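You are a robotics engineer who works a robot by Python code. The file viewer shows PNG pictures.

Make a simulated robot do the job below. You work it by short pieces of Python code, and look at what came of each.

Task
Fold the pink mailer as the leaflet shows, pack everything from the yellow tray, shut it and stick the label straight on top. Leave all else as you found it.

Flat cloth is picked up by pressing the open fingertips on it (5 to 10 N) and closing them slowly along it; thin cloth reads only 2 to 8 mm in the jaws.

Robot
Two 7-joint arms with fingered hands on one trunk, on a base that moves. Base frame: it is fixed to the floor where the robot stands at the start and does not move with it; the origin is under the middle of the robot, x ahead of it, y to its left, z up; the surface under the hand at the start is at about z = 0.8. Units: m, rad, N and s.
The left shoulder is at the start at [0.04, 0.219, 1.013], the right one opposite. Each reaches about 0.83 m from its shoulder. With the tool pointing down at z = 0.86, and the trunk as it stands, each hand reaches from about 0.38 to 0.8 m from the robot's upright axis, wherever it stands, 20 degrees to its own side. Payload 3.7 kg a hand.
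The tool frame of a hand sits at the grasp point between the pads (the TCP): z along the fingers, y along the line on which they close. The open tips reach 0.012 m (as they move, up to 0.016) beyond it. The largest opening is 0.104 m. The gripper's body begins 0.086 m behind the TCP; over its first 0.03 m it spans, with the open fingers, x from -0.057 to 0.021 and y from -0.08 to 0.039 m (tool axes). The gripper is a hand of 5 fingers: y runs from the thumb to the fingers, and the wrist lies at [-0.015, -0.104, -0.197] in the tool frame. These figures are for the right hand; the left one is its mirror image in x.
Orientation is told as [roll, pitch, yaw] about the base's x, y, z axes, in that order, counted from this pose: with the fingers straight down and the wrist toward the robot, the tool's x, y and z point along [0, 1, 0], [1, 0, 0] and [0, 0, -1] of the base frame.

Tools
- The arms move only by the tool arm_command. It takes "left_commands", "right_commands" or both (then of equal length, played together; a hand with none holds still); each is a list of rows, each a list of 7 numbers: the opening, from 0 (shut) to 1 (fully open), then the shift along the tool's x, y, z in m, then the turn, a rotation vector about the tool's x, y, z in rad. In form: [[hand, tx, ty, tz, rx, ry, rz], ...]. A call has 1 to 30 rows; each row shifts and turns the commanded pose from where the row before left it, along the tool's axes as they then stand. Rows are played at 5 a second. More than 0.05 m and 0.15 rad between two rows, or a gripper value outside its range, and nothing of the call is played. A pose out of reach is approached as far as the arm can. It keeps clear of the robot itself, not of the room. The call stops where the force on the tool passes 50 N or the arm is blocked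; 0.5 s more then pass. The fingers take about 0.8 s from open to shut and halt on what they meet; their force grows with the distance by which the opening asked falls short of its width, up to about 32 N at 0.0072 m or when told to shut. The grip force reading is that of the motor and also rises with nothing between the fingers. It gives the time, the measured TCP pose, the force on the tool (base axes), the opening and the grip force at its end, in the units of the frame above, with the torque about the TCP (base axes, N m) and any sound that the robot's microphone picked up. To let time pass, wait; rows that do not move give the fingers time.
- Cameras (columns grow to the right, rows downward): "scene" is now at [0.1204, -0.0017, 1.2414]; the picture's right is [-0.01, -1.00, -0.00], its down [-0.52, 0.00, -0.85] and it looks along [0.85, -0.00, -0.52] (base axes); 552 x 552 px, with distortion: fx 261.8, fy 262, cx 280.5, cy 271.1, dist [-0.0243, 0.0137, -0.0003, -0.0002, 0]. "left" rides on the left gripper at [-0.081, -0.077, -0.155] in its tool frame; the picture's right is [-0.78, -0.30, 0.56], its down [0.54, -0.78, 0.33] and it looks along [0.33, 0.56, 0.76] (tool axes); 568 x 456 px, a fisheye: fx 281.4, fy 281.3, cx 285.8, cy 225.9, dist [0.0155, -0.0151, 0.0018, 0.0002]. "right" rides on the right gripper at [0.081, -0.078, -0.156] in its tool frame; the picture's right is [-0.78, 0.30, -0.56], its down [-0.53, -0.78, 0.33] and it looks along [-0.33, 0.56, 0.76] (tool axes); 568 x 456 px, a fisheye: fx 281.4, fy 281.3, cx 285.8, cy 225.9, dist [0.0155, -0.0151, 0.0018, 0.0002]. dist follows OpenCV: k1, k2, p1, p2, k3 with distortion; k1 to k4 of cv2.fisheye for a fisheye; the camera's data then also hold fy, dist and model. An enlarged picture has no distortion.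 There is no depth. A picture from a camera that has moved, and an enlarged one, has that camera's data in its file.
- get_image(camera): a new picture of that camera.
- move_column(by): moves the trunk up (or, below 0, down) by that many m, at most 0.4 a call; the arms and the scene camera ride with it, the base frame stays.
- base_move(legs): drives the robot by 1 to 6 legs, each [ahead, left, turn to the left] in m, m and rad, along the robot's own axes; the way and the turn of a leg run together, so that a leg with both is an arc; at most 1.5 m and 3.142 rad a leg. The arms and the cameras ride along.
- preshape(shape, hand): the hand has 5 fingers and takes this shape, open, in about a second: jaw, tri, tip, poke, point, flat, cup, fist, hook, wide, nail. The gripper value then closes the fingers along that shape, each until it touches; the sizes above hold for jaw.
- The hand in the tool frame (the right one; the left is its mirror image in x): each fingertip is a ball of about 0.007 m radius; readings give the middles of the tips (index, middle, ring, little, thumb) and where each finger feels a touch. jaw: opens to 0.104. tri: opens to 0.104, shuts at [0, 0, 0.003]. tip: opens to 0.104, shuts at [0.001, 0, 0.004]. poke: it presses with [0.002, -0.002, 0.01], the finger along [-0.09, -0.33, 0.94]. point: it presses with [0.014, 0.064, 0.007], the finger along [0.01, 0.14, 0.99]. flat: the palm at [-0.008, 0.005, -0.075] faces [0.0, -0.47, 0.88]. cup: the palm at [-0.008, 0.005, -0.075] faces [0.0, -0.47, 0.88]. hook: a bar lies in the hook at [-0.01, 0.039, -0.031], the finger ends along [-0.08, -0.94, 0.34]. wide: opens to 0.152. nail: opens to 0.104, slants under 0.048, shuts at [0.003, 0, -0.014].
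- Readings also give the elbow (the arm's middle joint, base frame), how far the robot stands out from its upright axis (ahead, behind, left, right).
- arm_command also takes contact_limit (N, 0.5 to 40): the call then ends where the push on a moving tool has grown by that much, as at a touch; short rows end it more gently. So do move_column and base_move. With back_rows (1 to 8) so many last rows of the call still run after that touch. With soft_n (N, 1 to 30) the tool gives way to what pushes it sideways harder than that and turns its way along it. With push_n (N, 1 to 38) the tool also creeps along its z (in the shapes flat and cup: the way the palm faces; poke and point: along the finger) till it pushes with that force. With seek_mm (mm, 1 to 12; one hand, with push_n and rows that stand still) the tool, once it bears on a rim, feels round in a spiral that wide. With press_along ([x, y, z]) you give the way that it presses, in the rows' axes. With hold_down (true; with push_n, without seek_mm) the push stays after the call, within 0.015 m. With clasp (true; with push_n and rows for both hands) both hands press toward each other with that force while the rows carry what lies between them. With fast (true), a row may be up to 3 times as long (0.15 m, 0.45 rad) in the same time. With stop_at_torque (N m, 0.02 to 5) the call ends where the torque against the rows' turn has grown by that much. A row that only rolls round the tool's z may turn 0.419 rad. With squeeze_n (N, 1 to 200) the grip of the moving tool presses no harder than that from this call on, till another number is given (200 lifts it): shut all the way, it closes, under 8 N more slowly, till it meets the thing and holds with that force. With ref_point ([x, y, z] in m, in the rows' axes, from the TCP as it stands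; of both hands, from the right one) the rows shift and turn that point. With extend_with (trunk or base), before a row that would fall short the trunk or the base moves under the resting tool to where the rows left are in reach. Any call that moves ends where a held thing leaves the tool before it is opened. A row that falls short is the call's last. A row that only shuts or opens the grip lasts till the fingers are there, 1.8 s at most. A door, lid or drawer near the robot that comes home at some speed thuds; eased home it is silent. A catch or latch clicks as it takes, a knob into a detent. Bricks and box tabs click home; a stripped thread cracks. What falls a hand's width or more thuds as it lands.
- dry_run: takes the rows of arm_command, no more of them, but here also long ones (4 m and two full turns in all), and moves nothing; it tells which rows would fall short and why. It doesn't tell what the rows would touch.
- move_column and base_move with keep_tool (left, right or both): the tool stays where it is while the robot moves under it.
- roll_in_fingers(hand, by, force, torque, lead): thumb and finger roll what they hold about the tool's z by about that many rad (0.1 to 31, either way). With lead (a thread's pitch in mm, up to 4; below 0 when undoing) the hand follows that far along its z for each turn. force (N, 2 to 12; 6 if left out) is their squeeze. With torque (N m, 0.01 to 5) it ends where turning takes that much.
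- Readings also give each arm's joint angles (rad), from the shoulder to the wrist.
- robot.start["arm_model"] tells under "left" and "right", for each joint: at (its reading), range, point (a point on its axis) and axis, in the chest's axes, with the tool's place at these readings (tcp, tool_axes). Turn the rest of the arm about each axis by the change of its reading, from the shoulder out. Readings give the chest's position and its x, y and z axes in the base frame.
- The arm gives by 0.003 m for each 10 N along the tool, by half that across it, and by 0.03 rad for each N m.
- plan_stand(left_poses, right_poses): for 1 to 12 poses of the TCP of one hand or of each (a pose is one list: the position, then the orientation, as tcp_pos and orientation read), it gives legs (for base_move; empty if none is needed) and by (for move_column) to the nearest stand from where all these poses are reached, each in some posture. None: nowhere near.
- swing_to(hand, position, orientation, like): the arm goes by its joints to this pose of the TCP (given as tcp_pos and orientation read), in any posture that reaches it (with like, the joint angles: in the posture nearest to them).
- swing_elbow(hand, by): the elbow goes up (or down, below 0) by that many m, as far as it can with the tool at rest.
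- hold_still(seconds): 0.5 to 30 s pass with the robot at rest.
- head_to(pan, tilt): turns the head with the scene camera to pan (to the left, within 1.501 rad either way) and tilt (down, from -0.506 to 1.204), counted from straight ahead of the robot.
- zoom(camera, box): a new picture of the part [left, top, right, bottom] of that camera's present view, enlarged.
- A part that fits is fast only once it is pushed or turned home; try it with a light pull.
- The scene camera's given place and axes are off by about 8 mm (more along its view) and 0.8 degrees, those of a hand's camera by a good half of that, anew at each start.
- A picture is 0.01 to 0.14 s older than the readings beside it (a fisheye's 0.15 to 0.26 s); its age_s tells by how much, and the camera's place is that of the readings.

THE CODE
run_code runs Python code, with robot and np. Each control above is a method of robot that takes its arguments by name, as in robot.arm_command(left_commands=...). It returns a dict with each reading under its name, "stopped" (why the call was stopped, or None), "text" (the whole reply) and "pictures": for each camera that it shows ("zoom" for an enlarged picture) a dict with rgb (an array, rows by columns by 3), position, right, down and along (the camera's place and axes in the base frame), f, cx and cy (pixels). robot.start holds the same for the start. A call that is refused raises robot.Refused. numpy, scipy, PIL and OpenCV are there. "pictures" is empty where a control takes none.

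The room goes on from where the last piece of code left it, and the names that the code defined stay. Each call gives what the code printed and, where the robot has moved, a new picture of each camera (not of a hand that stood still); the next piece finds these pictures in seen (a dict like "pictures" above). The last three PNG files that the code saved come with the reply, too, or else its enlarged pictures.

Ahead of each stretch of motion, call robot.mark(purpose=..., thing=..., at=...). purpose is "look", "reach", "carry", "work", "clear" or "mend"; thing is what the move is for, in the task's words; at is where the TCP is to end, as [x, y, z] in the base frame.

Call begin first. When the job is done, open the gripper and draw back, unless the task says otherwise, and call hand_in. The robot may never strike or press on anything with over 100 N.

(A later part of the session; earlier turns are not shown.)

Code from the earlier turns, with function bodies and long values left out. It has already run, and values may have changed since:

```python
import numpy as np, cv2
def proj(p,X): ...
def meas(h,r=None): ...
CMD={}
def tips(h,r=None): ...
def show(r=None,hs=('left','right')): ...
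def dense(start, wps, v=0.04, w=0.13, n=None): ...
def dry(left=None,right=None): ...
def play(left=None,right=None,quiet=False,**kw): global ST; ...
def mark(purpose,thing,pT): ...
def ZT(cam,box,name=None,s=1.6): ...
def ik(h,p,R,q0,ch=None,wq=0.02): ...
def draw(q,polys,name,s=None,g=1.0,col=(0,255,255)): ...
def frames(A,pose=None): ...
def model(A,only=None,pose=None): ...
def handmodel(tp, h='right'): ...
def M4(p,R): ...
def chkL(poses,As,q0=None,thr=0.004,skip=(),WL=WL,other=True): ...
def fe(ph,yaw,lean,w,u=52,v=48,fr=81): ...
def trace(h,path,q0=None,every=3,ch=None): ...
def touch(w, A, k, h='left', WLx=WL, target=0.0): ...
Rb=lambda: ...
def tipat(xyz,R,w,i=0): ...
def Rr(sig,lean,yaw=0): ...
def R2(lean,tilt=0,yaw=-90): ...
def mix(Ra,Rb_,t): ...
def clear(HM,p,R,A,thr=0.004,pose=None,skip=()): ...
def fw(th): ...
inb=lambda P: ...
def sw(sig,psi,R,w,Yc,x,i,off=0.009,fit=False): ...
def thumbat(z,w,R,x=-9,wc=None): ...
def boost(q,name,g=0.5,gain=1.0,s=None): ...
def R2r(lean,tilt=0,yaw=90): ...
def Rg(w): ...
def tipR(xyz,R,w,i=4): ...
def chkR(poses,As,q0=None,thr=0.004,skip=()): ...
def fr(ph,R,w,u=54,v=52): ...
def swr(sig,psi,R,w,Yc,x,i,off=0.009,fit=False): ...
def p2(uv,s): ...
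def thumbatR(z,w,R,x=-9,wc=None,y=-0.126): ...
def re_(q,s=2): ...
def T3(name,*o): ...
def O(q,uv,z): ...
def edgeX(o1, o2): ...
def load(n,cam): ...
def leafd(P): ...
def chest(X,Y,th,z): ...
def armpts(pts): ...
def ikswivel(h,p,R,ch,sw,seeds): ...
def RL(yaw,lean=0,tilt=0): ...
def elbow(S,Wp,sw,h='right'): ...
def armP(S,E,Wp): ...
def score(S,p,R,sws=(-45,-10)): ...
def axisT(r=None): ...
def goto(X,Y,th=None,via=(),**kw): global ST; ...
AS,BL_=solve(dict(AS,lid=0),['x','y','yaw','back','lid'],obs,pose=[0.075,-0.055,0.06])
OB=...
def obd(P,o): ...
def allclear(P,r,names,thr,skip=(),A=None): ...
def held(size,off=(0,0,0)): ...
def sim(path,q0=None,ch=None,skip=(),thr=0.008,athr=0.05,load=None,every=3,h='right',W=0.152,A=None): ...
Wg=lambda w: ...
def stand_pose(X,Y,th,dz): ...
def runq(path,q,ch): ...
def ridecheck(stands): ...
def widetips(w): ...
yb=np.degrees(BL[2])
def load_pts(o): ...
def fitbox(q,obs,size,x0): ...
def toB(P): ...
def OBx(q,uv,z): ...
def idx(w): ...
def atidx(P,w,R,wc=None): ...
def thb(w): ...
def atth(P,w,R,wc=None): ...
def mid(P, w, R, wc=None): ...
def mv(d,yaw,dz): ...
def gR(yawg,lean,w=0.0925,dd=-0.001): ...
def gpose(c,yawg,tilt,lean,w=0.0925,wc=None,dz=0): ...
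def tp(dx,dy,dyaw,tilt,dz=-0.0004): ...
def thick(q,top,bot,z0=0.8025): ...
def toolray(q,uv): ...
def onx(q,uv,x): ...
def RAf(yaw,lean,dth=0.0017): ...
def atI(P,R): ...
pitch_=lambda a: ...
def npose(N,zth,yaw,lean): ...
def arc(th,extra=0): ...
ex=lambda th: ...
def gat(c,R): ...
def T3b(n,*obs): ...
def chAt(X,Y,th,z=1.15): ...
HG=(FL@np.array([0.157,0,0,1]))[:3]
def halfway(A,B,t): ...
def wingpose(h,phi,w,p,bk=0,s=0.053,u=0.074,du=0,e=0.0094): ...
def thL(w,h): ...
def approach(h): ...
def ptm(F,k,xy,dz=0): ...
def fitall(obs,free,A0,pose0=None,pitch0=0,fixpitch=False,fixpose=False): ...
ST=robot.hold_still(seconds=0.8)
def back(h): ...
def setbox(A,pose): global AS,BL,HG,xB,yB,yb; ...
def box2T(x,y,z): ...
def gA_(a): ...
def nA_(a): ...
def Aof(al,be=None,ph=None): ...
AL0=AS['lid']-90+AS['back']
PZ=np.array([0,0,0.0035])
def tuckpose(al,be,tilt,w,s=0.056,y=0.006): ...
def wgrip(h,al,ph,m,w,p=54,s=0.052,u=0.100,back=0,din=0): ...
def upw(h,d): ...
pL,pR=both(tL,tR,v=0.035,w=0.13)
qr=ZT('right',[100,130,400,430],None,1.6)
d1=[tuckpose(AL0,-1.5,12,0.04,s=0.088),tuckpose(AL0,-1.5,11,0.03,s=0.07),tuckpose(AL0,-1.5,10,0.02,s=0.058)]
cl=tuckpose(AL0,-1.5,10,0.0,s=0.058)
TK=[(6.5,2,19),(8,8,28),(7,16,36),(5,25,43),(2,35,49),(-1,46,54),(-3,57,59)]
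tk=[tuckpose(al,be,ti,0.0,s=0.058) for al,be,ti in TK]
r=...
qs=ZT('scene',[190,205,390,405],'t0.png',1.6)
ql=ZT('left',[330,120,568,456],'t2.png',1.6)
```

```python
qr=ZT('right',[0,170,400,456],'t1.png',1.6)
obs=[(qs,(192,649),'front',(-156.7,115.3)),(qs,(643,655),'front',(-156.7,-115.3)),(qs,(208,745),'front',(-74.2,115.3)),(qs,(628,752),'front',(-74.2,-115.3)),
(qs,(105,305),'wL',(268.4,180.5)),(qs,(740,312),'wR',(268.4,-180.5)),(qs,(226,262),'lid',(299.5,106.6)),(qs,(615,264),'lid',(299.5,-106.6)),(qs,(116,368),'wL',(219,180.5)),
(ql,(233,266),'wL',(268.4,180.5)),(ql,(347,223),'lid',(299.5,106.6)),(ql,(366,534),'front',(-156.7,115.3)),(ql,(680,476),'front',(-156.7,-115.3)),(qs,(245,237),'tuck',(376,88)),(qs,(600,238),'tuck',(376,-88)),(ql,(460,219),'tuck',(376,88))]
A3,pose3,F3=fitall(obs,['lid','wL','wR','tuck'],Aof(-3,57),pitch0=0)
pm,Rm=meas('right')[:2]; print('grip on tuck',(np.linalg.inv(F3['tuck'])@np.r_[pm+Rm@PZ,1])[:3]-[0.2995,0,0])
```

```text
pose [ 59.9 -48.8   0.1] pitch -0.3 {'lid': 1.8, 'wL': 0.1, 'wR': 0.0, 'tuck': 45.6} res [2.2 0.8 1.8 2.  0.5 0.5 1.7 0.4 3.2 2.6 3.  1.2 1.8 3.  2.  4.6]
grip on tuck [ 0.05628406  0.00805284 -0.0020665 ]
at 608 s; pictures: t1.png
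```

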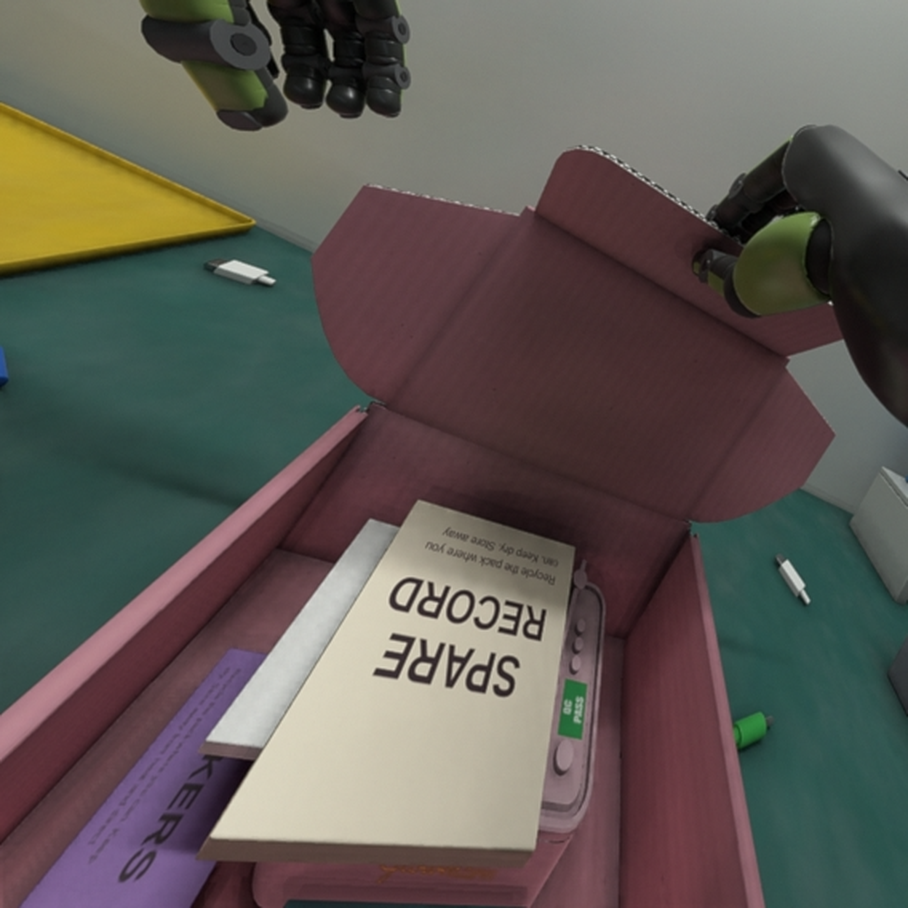

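```python
A3['wL']=A3['wR']=1.0
setbox(A3,pose3); print(HG)
def tuckpose(al,be,tilt,w,s=0.0563,y=0.008,dy=0):
    R=RL(yb+dy,0,tilt); P=HG+0.1425*gA_(al)+s*gA_(al+be)+y*yB
    return [P-R@PZ,R,Wg(w)]
print(CMD['right'][0], tuckpose(0,45.6,59,0)[0], meas('right')[0])
TK=[(-2,62,63,4),(-3,72,68,3),(-4,82,73,2),(-4,92,77,1),(-4,101,81,0.5),(-4,109,84,0)]
tk=[tuckpose(al,be,ti,0.0,dy=dy) for al,be,ti,dy in TK]
print(dry(None,tk))
r=play(None,dense(CMD['right'],tk,0.012,0.11))
print(tips('right'))
qs=ZT('scene',[190,205,390,405],'t0.png',1.6); ql=ZT('left',[330,120,568,456],'t2.png',1.6); qr=ZT('right',[0,170,400,456],'t1.png',1.6)
```

```text
[ 0.13676371 -0.04874587  0.88375709]
[ 0.09808627 -0.04053166  1.06195597] [ 0.09352999 -0.04079371  1.06745077] [ 0.09626273 -0.0409961   1.0684    ]
every row is in reach
right fingertips at the last pose, as now bent (base frame): [[0.717, -0.171, 1.016], [0.712, -0.186, 1.016], [0.704, -0.199, 1.015], [0.688, -0.212, 1.018], [0.713, -0.175, 1.004]]
t 609.8 stopped None
right pos [  86.3  -39.6 1018.6] ypr [  0.4 -85.1  -0. ] F [-1.1  0.6  7.5] Tq [-0.24 -0.28  0.02] w 0.0 ff 24.7 elb [-137. -299. 1104.] q [1.456, 0.157, -2.169, 1.625, -0.651, -1.876, 2.101]
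  | right_touch: [[0.0031, 0.0007, 0.004], [-0.0125, 0.0014, 0.0063], [-0.028, 0.0004, 0.0022], [-0.0419, -0.004, -0.0118], [-0.0016, -0.0039, -0.0001]]
  | right joints allow a turn about the tool's z of: [1.92, -3.316]
[[ 0.09026645 -0.03626125  1.02417838]
 [ 0.09008102 -0.05006306  1.02430372]
 [ 0.08778698 -0.06778101  1.02290669]
 [ 0.07377071 -0.08188795  1.02090957]
 [ 0.08857027 -0.04057427  1.01107835]]
at 610 s; pictures: scene, right, t0.png, t2.png, t1.png
```

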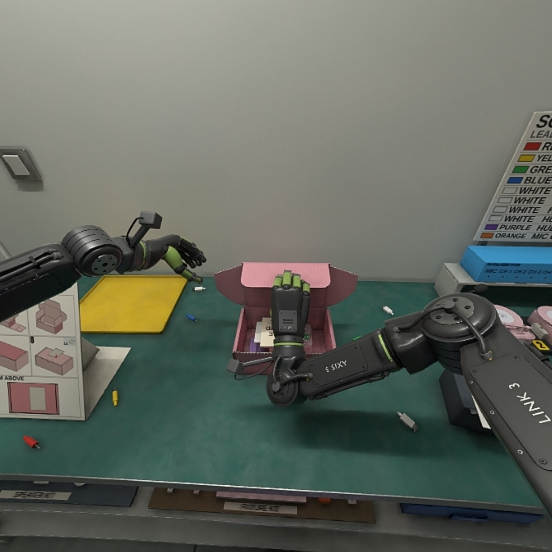

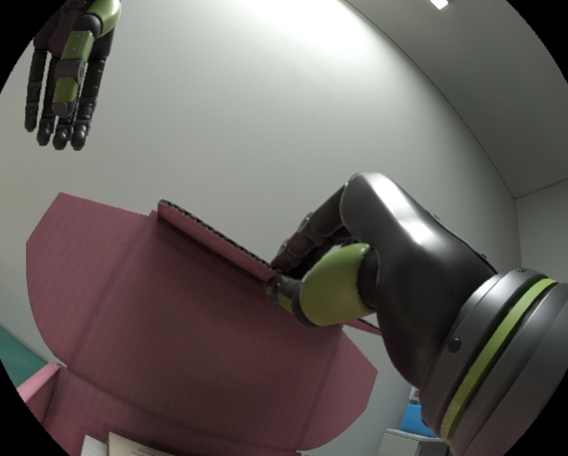

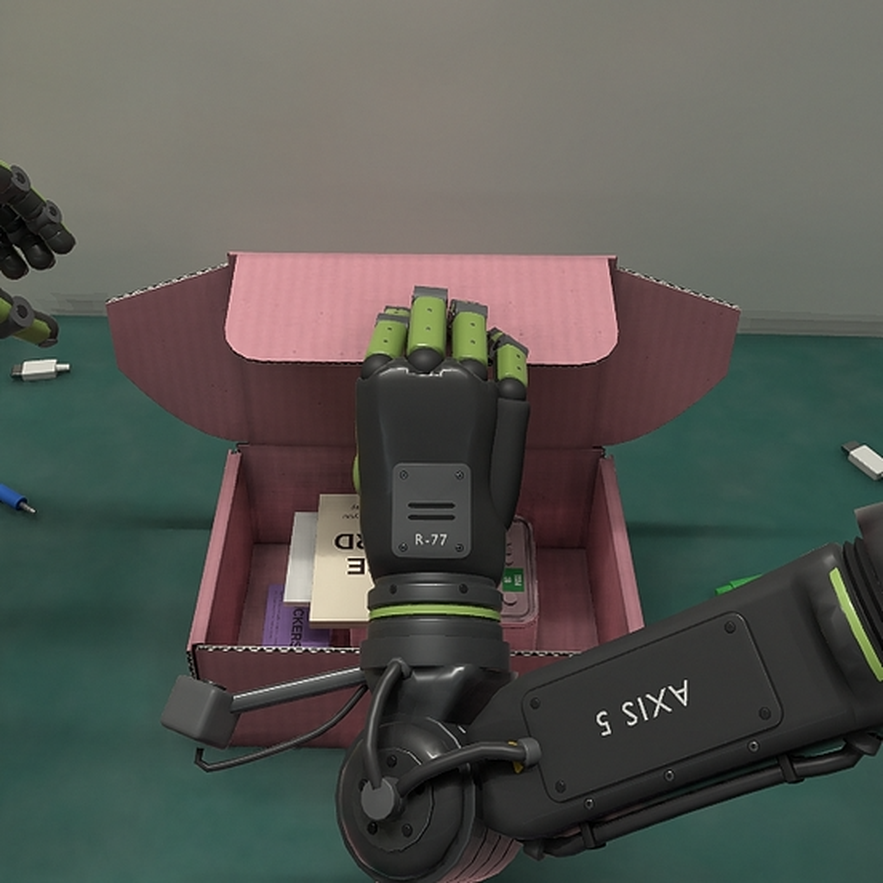

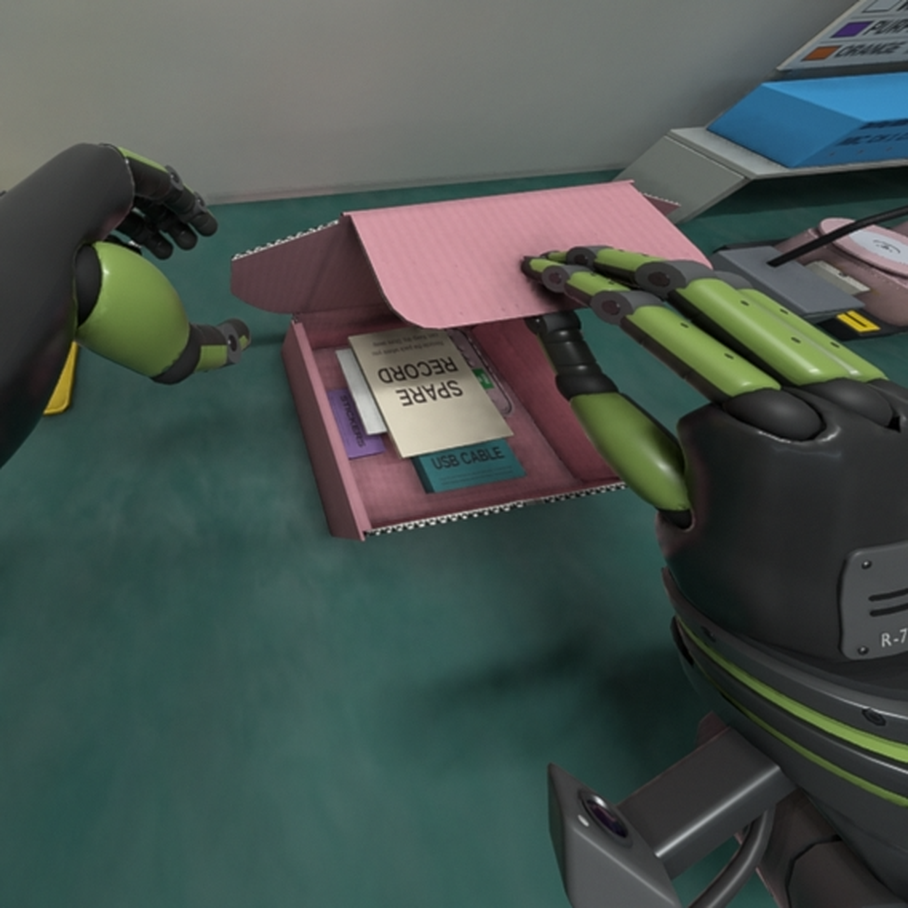

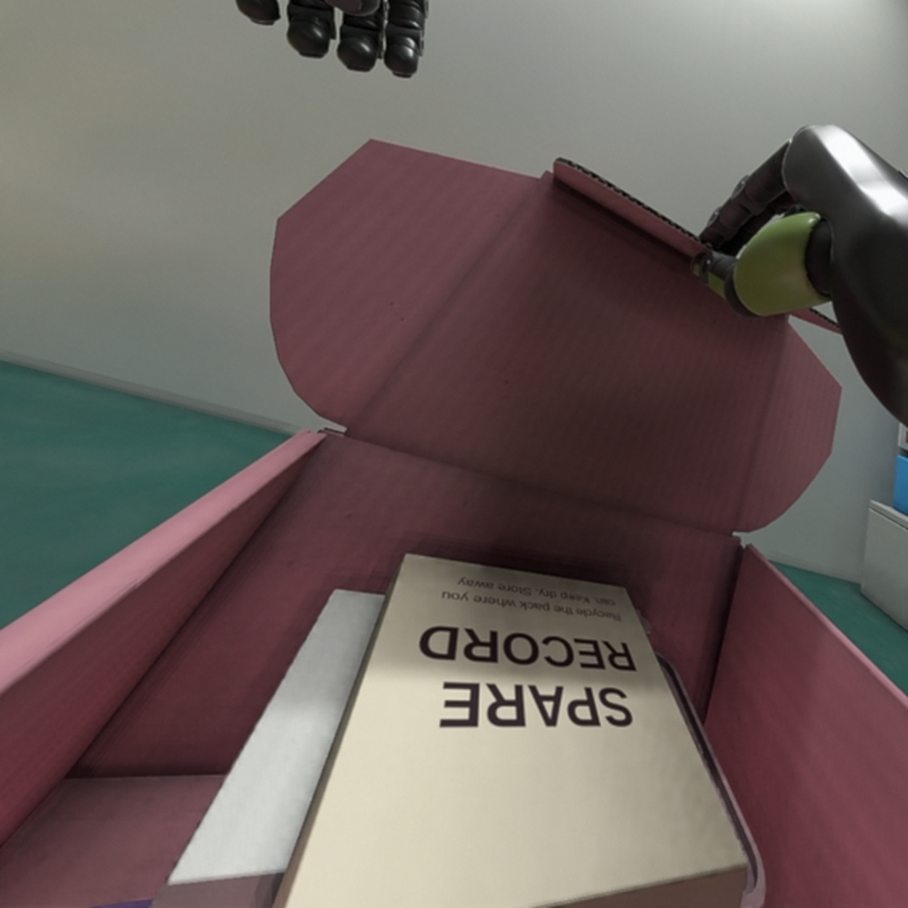

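```python
obs=[(qs,(191,649),'front',(-156.7,115.3)),(qs,(107,301),'wL',(268.4,180.5)),(qs,(740,309),'wR',(268.4,-180.5)),(qs,(228,254),'lid',(299.5,106.6)),(qs,(615,256),'lid',(299.5,-106.6)),(qs,(117,366),'wL',(219,180.5)),(qs,(730,372),'wR',(219,-180.5)),
(ql,(232,259),'wL',(268.4,180.5)),(ql,(343,213),'lid',(299.5,106.6)),(ql,(634,181),'lid',(299.5,-106.6)),(ql,(366,534),'front',(-156.7,115.3)),(qs,(255,362),'tuck',(376,88)),(qs,(590,364),'tuck',(376,-88)),(ql,(432,328),'tuck',(376,88)),
(qr,(371,140),'wL',(268.4,180.5)),(qr,(840,387),'wR',(268.4,-180.5)),(qr,(322,431),'back',(157,115.3))]
A4,pose4,F4=fitall(obs,['lid','wL','wR','tuck'],Aof(-3,100),pitch0=0,fixpitch=True)
pm,Rm=meas('right')[:2]; print('grip on tuck',(np.linalg.inv(F4['tuck'])@np.r_[pm+Rm@PZ,1])[:3]-[0.2995,0,0])
```

```text
pose [ 60.3 -48.6  -0.1] pitch 0.0 {'lid': -0.2, 'wL': 0.3, 'wR': -1.5, 'tuck': 102.1} res [3.2 0.7 2.3 2.  1.5 2.2 2.2 0.2 2.9 3.5 0.6 3.7 2.7 4.2 1.4 1.4 2.2]
grip on tuck [ 0.05309775  0.00906689 -0.00137443]
at 610 s; pictures: none, as the robot has not moved
```

```python
A4['wL']=A4['wR']=0.5
setbox(A4,pose4)
for k,(c,sz) in {'record':((0.012,0.016,0.8575),(0.049,0.049,0.0033)),'guide':((0.017,0.033,0.8515),(0.035,0.047,0.0023))}.items(): OB[k]=(tuple(box2T(*c)),yb,sz)
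rel=[tuckpose(-2,99,80,0.012,s=0.054),tuckpose(-1,88,75,0.024,s=0.055),tuckpose(0,77,69,0.036,s=0.057),tuckpose(1,67,63,0.046,s=0.062),tuckpose(2,60,58,0.046,s=0.085),tuckpose(2,58,54,0.046,s=0.112,y=-0.02)]
hv=wgrip('right',2,0.5,-4,0.046,back=0.05)
m1=[tuckpose(2,60,50,0.046,s=0.125,y=-0.12)[0],halfway(rel[-1][1],hv[1],0.5),Wg(0.046)]
m2=[hv[0]+np.array([-0.045,0,0.02]),halfway(rel[-1][1],hv[1],0.85),Wg(0.046)]
pR=rel+dense(rel[-1],[m1,m2,hv],0.035,0.14)
print(len(pR))
for be in (45,70): print('be',be); sim(pR[4:],every=30,thr=0.012,athr=0.03,A=Aof(2,be))
print(dry(None,pR))
```

```text
15
be 45
0 [  54  -41 1068] [ 1.65  0.3  -1.87  2.02 -0.09 -1.76  1.84] e0 [-141 -335 1167] {'tuck': 'middle3 5'}  
10 [ 131 -239 1027] [ 1.62  0.95 -1.59  1.53  1.56 -0.65  0.86] e0 [-246 -510 1160]   
be 70
0 [  54  -41 1068] [ 1.65  0.3  -1.87  2.02 -0.09 -1.76  1.84] e0 [-141 -335 1167]   
10 [ 131 -239 1027] [ 1.62  0.95 -1.59  1.53  1.56 -0.65  0.86] e0 [-246 -510 1160]   
every row is in reach
right fingertips at the last pose, as now bent (base frame): [[0.695, -0.372, 1.027], [0.693, -0.384, 1.019], [0.687, -0.397, 1.01], [0.676, -0.414, 1.013], [0.682, -0.371, 1.024]]
at 610 s; pictures: scene
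```

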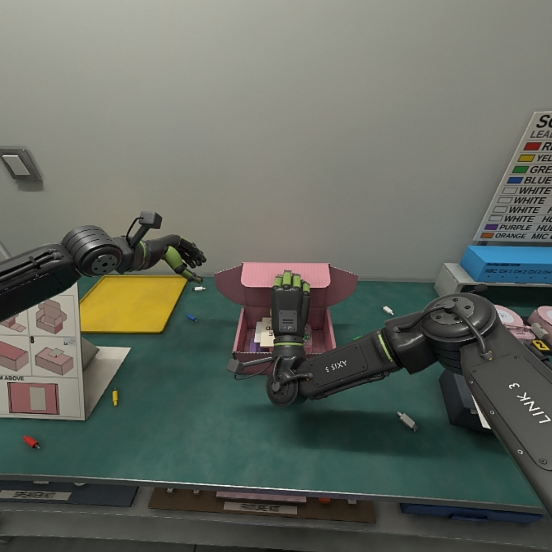

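```python
mark('clear','pink mailer',rel[-1][0])
r=play(None,pR[:6],quiet=True)
print(r['stopped'])
if r['stopped']:
    show(hs=('right',))
else:
    mark('reach','pink mailer',wgrip('right',2,0.5,-4,0.046)[0])
    r=play(None,pR[6:])
qs=ZT('scene',[190,205,390,405],'t0.png',1.6); ql=ZT('left',[330,120,568,456],'t2.png',1.6); qr=ZT('right',[0,130,330,456],'t1.png',1.6)
```

```text
None
t 614.5 stopped None
right pos [ 132.1 -239.2 1026.8] ypr [-2.7 -5.2 36.4] F [ 0.5 -0.3  0.4] Tq [-0.    0.03  0.  ] w 0.0467 ff 0.1 elb [-247. -511. 1148.] q [1.539, 0.949, -1.47, 1.536, 1.513, -0.7, 0.86]
  | right joints allow a turn about the tool's z of: [2.094, -1.571]
at 615 s; pictures: scene, right, t0.png, t2.png, t1.png
```

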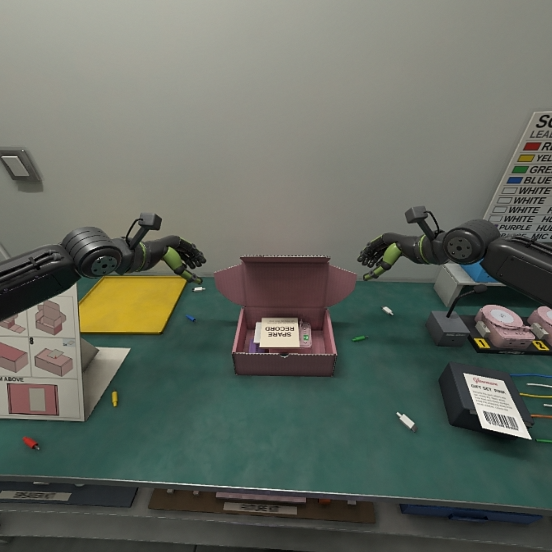

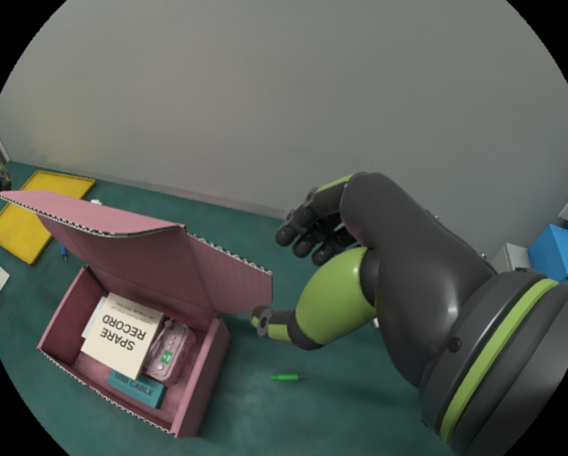

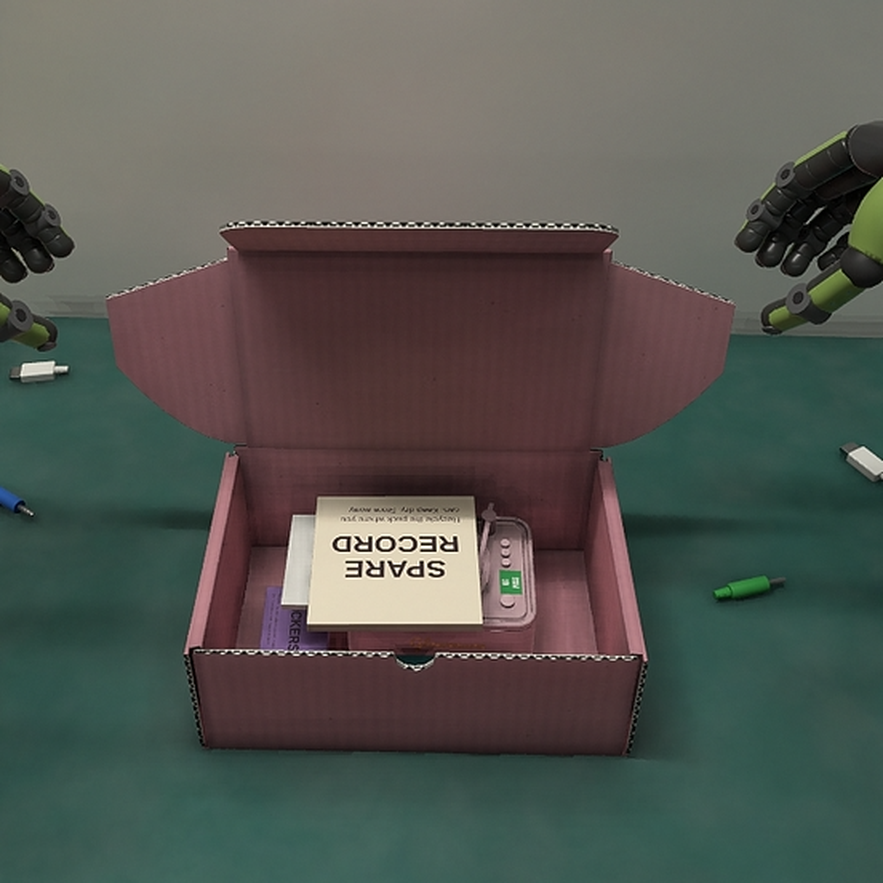

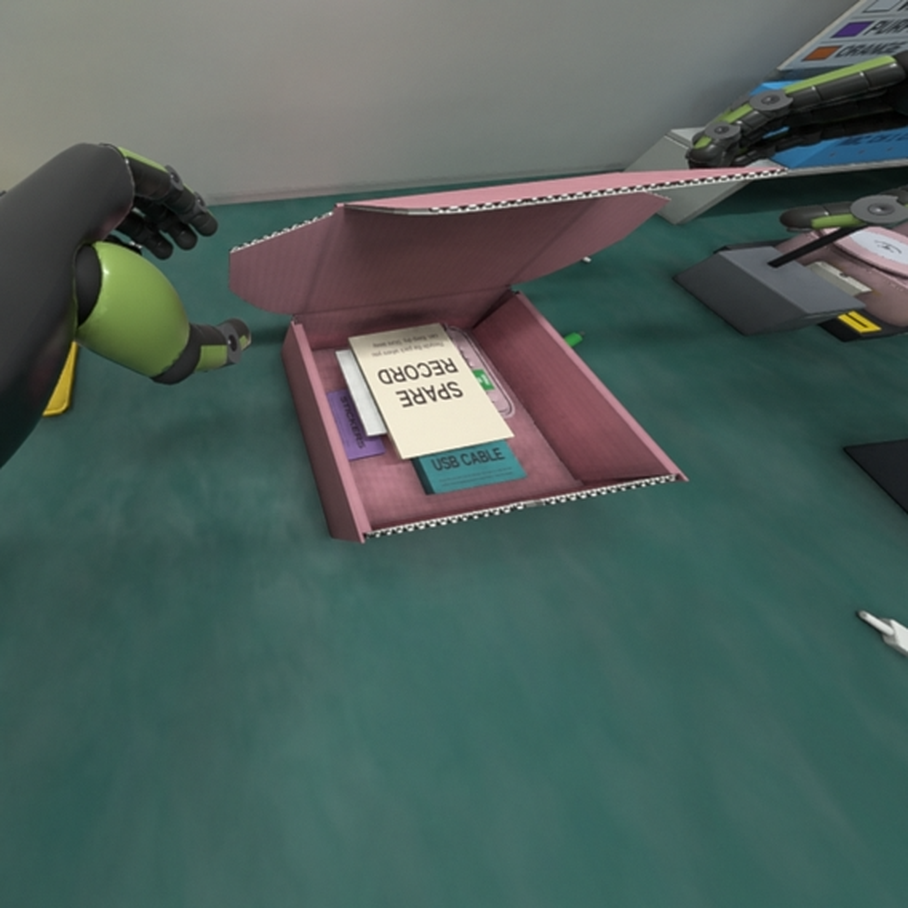

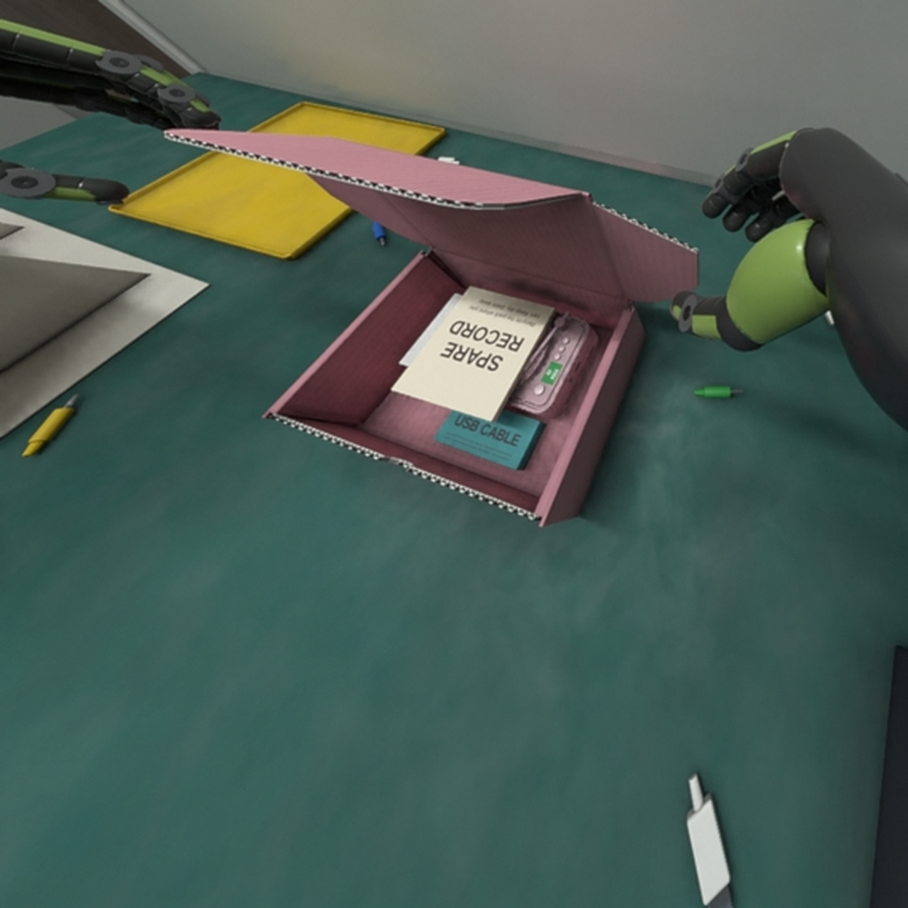

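```python
import inspect, time
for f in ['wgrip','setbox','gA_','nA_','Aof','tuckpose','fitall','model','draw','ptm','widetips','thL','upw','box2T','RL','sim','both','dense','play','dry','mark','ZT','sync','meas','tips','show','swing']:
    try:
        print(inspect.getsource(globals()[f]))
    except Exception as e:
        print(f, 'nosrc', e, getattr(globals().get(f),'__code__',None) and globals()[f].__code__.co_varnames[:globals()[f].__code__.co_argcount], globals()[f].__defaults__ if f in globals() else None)
qs=ZT('scene',[190,205,390,405],'s.png',1.6)
```

```text
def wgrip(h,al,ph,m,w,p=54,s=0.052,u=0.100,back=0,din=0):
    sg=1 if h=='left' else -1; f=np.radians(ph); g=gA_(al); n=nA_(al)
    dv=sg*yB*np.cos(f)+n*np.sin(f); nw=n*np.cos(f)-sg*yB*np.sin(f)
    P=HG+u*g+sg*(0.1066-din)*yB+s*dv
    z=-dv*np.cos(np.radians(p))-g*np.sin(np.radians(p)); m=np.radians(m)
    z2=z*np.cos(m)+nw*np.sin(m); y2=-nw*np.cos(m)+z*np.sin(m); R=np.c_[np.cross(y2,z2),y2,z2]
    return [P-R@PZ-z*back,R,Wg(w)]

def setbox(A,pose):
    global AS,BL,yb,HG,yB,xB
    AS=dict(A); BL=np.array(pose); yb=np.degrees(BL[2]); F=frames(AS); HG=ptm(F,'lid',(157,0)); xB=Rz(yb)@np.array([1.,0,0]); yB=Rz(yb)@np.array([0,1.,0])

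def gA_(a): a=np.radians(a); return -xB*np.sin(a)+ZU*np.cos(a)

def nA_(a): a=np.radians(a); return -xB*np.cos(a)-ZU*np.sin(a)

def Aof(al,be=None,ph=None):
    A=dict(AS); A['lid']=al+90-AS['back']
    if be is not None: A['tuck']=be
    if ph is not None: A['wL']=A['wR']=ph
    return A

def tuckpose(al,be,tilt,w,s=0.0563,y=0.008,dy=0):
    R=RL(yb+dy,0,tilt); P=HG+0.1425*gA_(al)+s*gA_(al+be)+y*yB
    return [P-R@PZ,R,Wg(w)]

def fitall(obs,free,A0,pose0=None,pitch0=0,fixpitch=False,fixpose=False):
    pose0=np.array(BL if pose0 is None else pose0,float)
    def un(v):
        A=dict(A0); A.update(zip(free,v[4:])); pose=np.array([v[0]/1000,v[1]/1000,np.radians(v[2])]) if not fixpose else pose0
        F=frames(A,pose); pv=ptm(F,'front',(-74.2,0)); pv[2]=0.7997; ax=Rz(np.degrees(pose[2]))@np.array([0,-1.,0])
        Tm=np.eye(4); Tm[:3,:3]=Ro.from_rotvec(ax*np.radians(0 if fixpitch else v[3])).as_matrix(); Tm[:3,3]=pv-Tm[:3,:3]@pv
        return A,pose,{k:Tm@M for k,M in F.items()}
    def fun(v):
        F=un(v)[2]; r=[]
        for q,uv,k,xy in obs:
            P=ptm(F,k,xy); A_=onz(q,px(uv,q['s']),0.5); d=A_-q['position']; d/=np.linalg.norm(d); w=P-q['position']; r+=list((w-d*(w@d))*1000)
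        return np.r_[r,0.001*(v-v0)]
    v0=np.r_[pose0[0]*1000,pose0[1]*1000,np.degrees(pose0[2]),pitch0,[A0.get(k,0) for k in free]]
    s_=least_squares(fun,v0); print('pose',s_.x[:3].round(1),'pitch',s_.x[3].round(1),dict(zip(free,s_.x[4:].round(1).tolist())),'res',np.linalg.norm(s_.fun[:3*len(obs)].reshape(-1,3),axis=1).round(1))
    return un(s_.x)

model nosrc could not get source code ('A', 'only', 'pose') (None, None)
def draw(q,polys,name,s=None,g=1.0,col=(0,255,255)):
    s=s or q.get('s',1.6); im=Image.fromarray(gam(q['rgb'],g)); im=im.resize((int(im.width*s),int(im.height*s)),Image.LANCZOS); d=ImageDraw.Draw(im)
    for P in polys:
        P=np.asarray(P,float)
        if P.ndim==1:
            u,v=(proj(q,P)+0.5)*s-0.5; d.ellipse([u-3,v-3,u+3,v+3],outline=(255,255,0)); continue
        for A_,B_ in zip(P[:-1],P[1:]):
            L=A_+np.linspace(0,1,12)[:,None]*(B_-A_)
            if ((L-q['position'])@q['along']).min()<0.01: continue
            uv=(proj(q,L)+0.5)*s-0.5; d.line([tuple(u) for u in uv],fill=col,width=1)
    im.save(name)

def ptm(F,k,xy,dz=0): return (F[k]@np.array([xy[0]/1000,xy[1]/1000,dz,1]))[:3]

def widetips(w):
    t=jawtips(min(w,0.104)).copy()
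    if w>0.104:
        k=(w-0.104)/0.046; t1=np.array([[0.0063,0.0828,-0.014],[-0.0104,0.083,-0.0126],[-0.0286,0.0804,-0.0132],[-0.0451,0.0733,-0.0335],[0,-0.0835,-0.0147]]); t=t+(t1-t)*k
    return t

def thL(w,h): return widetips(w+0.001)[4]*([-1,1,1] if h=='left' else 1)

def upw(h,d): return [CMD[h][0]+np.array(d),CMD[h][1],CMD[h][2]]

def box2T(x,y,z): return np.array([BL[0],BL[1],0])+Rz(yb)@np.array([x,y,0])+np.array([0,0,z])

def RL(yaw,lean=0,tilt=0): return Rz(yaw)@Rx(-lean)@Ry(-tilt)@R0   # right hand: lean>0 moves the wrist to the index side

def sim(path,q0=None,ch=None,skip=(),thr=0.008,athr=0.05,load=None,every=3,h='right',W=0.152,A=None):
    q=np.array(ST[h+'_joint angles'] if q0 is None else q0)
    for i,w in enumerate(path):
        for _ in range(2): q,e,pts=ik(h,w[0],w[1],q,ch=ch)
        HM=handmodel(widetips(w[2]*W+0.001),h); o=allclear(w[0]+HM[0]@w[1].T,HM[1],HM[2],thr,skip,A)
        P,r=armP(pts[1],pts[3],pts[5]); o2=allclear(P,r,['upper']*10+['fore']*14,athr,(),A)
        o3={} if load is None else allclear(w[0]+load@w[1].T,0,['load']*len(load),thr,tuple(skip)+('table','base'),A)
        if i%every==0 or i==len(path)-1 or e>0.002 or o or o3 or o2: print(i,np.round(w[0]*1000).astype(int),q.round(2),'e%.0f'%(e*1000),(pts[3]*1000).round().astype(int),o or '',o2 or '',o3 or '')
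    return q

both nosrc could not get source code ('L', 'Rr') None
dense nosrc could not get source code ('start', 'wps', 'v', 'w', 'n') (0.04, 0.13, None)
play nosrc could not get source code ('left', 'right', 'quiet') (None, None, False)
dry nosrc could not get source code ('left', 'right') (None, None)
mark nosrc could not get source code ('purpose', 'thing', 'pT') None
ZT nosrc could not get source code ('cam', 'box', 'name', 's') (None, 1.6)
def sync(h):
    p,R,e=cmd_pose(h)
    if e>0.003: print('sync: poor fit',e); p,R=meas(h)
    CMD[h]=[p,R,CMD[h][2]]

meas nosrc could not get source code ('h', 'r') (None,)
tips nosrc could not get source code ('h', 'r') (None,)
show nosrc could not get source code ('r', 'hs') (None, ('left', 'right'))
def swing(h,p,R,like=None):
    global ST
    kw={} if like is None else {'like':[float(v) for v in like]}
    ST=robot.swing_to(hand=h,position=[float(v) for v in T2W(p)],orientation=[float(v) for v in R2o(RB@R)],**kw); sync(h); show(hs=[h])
at 615 s; pictures: s.png
```

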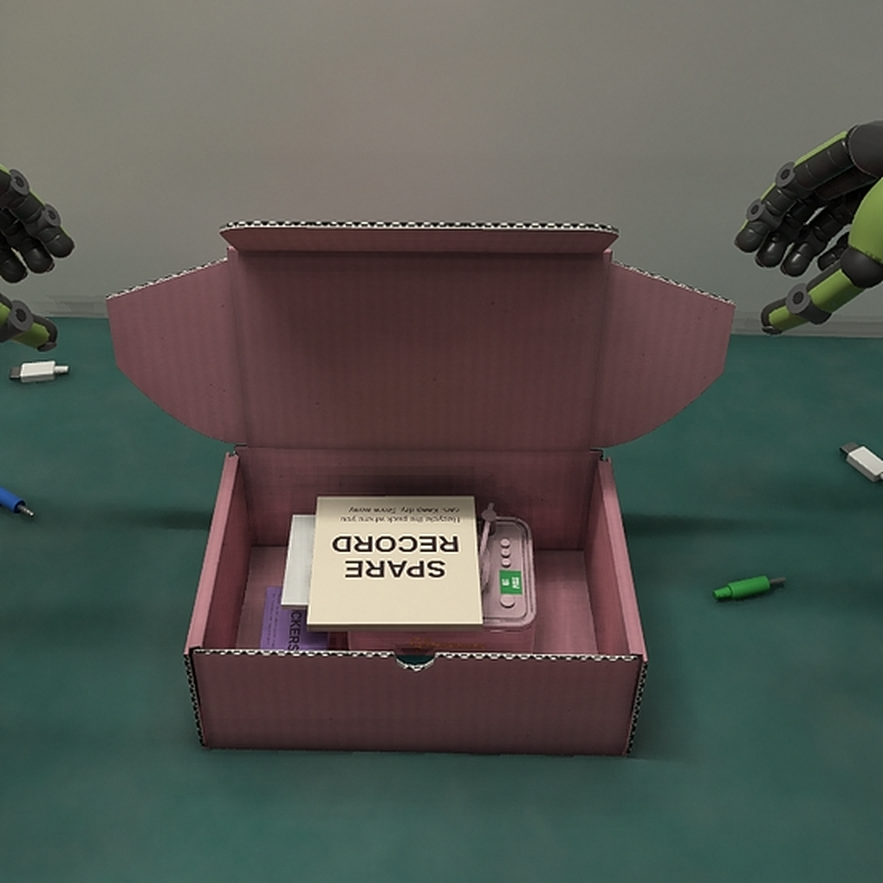

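```python
print(AS, PZ)
obs=[(qs,(191,650),'front',(-156.7,115.3)),(qs,(643,657),'front',(-156.7,-115.3)),(qs,(207,746),'front',(-74.2,115.3)),(qs,(627,754),'front',(-74.2,-115.3)),
(qs,(107,297),'wL',(268.4,180.5)),(qs,(735,305),'wR',(268.4,-180.5)),(qs,(228,247),'lid',(299.5,106.6)),(qs,(611,251),'lid',(299.5,-106.6))]
A,pose,F=fitall(obs,['lid','wL','wR'],AS,fixpitch=True)
for be in (40,50,60):
    A['tuck']=be; F_=frames(A,pose); print(be,[(proj(qs,ptm(F_,'tuck',(376,y)))*1.6).round() for y in (88,-88)])
A['tuck']=50
draw(qs,model(A,pose=pose),'s.png')
qf=robot.get_image(camera='scene'); 
ql=robot.get_image(camera='left'); qr=robot.get_image(camera='right')
print(type(ql),ql.keys() if hasattr(ql,'keys') else None)
```

```text
{'front': np.float64(91.97289726082883), 'back': np.float64(88.15524431982475), 'ebR': 90, 'efL': 90, 'ebL': 90, 'owL': 90, 'spL': 90, 'iwL': 90, 'efR': 90, 'roll': 0, 'dz': 0, 'owR': 90, 'spR': 90, 'iwR': 90, 'lid': np.float64(-0.214211315098904), 'wL': 0.5, 'wR': 0.5, 'tuck': np.float64(102.05703220351701)} [0.     0.     0.0035]
pose [ 60.4 -48.5   0.1] pitch -0.0 {'lid': -4.7, 'wL': 1.3, 'wR': 4.0} res [1.6 1.8 1.7 2.2 0.1 0.5 1.7 0.9]
40 [array([244., 188.]), array([595., 190.])]
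50 [array([242., 213.]), array([596., 215.])]
60 [array([242., 239.]), array([597., 242.])]
<class 'dict'> dict_keys(['stopped', 'text', 'taken', 'pictures'])
at 615 s; pictures: s.png
```

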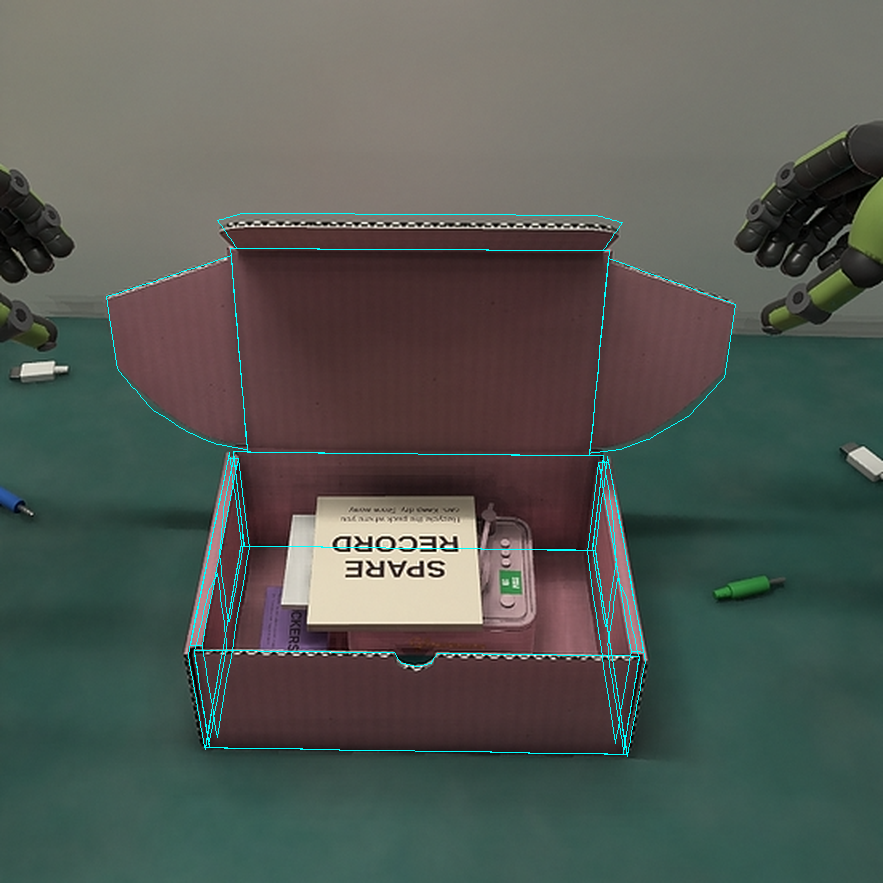

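```python
A['tuck']=54
ql=ZT('left',[84,28,484,428],'l.png',1.6); qr=ZT('right',[84,28,484,428],'r.png',1.6)
draw(ql,model(A,pose=pose),'l.png'); draw(qr,model(A,pose=pose),'r.png')
```

```text
at 615 s; pictures: l.png, r.png
```

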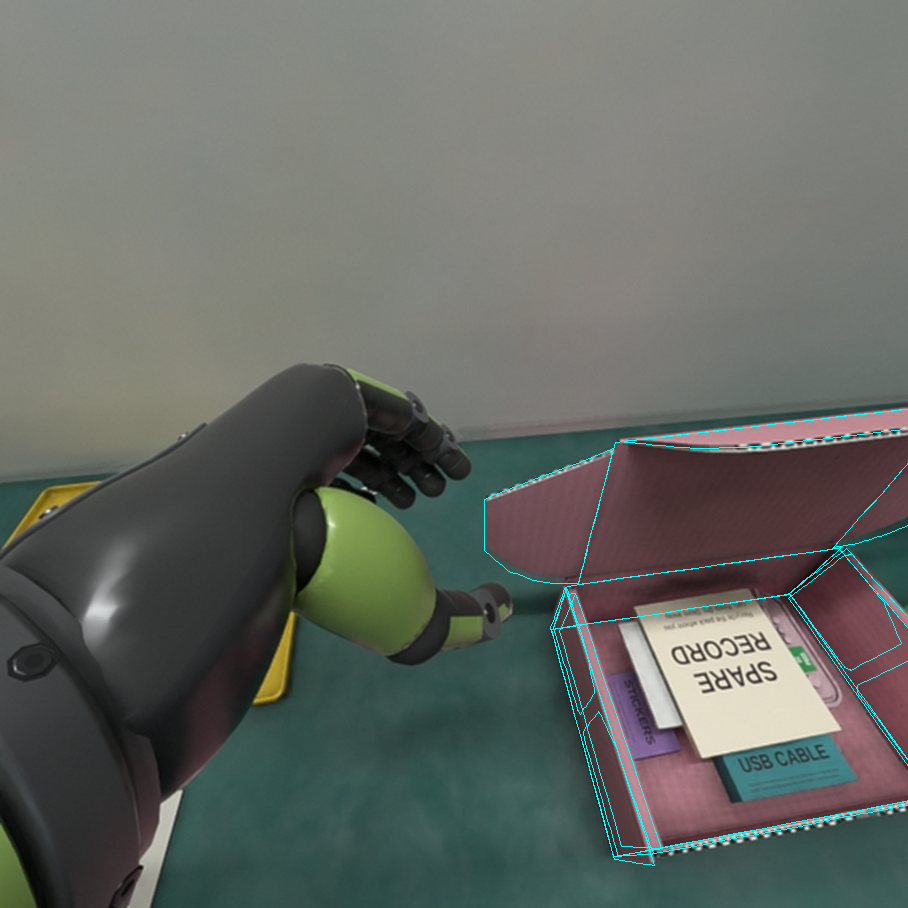

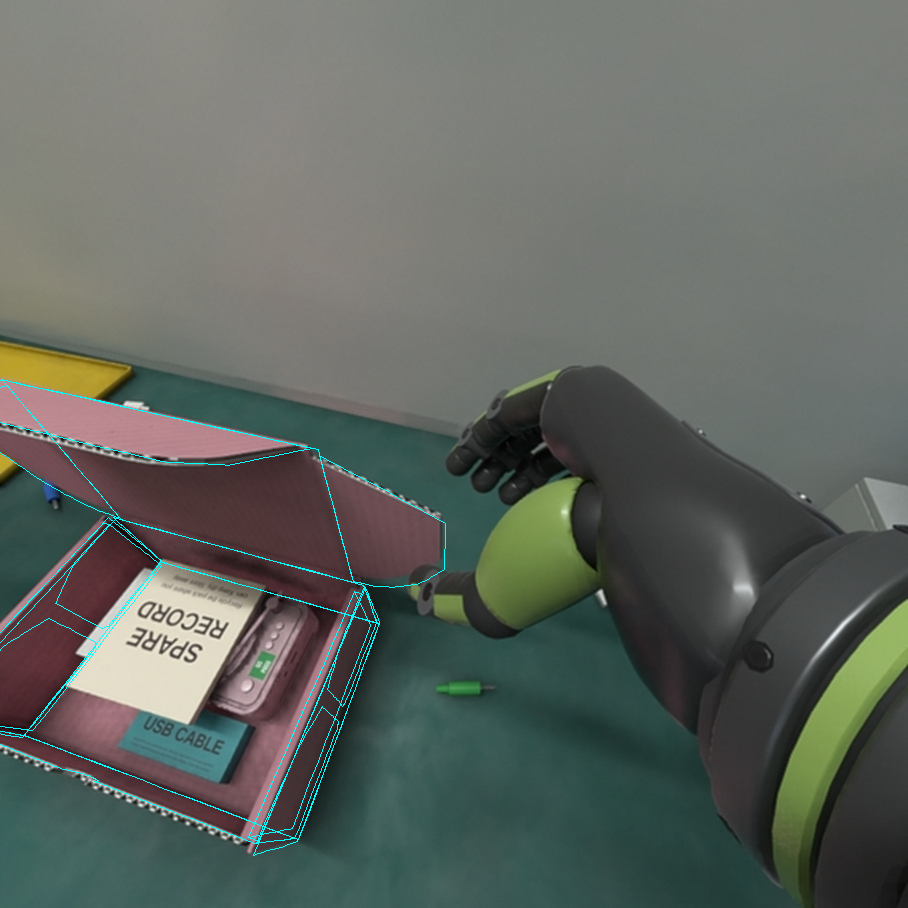

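```python
setbox(A,pose); AL0=AS['lid']+AS['back']-90; print(AL0,HG)
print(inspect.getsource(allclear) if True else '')
def sim2(seq,h,q0=None,thr=0.006,skip=(),pr=True):
    q=np.array(ST[h+'_joint angles'] if q0 is None else q0); out=[]
    for lab,w,A_ in seq:
        for _ in range(3): q,e,pts=ik(h,w[0],w[1],q)
        HM=handmodel(widetips(w[2]*0.152+0.001),h); P=w[0]+HM[0]@w[1].T; o=allclear(P,HM[1],HM[2],thr,skip,A_)
        Pa,r=armP(pts[1],pts[3],pts[5]); o2=allclear(Pa,r,['upper']*10+['fore']*14,0.04,(),A_)
        out.append((np.r_[P,Pa],np.r_[HM[1],r],list(HM[2])+['upper']*10+['fore']*14,q))
        if pr: print(lab,np.round(w[0]*1000).astype(int),q.round(2),'e%.0f'%(e*1000),'wr',(pts[5]*1000).round().astype(int),'el',(pts[3]*1000).round().astype(int),o or '',o2 or '')
    return out
def mm_(ph): return -4+24*np.clip(ph/92,0,1)
keys=[(AL0,3),(AL0,20),(AL0+1,45),(AL0+2,70),(-3,92),(10,92),(20,92),(30,92),(37,92)]
res={}
for h in ('left','right'):
    print(h); res[h]=sim2([((round(a),f),wgrip(h,a,f,mm_(f),0.003),Aof(a,54,f)) for a,f in keys],h)
for k,a,b in zip(keys,res['left'],res['right']):
    D=np.linalg.norm(a[0][:,None]-b[0][None],axis=2)-a[1][:,None]-b[1][None]; i,j=np.unravel_index(D.argmin(),D.shape); print(k,(D.min()*1000).round(),a[2][i],b[2][j])
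```

```text
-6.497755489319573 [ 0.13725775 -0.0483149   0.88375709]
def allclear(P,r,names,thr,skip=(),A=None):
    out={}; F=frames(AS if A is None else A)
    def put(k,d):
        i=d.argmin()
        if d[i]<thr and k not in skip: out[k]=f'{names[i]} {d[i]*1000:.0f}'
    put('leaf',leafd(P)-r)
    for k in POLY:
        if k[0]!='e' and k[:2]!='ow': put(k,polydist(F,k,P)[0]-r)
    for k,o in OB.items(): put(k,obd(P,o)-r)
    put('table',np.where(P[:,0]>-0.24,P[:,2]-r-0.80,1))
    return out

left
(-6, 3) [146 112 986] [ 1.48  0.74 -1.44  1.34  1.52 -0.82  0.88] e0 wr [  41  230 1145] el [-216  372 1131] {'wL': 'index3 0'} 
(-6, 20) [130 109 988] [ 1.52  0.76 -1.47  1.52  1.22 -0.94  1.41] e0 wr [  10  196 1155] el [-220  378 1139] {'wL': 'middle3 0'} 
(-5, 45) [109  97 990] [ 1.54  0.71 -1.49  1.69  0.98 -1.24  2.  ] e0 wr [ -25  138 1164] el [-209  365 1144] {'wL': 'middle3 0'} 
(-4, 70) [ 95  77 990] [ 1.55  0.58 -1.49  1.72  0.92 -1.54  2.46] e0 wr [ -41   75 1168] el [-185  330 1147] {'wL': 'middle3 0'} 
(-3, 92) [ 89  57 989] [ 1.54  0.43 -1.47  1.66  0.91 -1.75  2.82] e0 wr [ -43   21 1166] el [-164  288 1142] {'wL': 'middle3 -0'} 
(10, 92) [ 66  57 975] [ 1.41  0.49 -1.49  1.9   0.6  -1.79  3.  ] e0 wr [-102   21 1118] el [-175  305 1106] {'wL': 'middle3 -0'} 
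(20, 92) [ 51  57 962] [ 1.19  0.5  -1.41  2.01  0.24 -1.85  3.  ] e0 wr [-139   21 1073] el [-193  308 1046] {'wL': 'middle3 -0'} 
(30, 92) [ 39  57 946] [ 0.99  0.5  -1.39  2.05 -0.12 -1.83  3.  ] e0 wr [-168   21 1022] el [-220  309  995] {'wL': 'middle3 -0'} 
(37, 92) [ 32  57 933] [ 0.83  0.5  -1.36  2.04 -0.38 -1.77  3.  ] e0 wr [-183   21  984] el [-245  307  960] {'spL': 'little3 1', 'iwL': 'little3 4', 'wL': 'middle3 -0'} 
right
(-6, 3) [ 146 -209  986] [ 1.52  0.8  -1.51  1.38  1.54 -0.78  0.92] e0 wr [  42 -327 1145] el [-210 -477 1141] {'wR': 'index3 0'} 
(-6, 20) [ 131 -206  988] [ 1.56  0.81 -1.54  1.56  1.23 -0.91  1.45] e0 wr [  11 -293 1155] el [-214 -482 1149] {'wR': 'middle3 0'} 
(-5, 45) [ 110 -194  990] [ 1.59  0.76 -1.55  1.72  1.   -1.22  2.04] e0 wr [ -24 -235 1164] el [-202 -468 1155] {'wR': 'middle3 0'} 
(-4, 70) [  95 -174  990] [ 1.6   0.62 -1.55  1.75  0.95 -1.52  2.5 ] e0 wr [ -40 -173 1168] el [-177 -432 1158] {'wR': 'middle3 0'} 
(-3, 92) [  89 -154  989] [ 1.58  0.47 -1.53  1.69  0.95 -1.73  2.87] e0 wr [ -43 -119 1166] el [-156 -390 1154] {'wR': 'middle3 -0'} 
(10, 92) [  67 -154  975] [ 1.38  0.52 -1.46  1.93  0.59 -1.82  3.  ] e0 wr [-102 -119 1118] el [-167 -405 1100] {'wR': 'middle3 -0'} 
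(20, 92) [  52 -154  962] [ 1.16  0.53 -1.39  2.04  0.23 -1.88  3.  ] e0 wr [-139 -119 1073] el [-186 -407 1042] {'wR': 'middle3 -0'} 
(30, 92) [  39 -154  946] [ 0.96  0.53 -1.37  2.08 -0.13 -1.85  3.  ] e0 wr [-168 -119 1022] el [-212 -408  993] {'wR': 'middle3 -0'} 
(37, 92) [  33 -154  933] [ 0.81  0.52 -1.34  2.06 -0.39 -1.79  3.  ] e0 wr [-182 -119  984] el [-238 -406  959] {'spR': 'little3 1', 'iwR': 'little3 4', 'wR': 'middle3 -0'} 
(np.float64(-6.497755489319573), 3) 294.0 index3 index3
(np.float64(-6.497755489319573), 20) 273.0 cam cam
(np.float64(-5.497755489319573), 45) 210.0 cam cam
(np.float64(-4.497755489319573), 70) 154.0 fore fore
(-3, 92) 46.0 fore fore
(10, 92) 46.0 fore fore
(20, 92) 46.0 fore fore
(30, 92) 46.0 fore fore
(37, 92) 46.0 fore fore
at 615 s; pictures: none, as the robot has not moved
```

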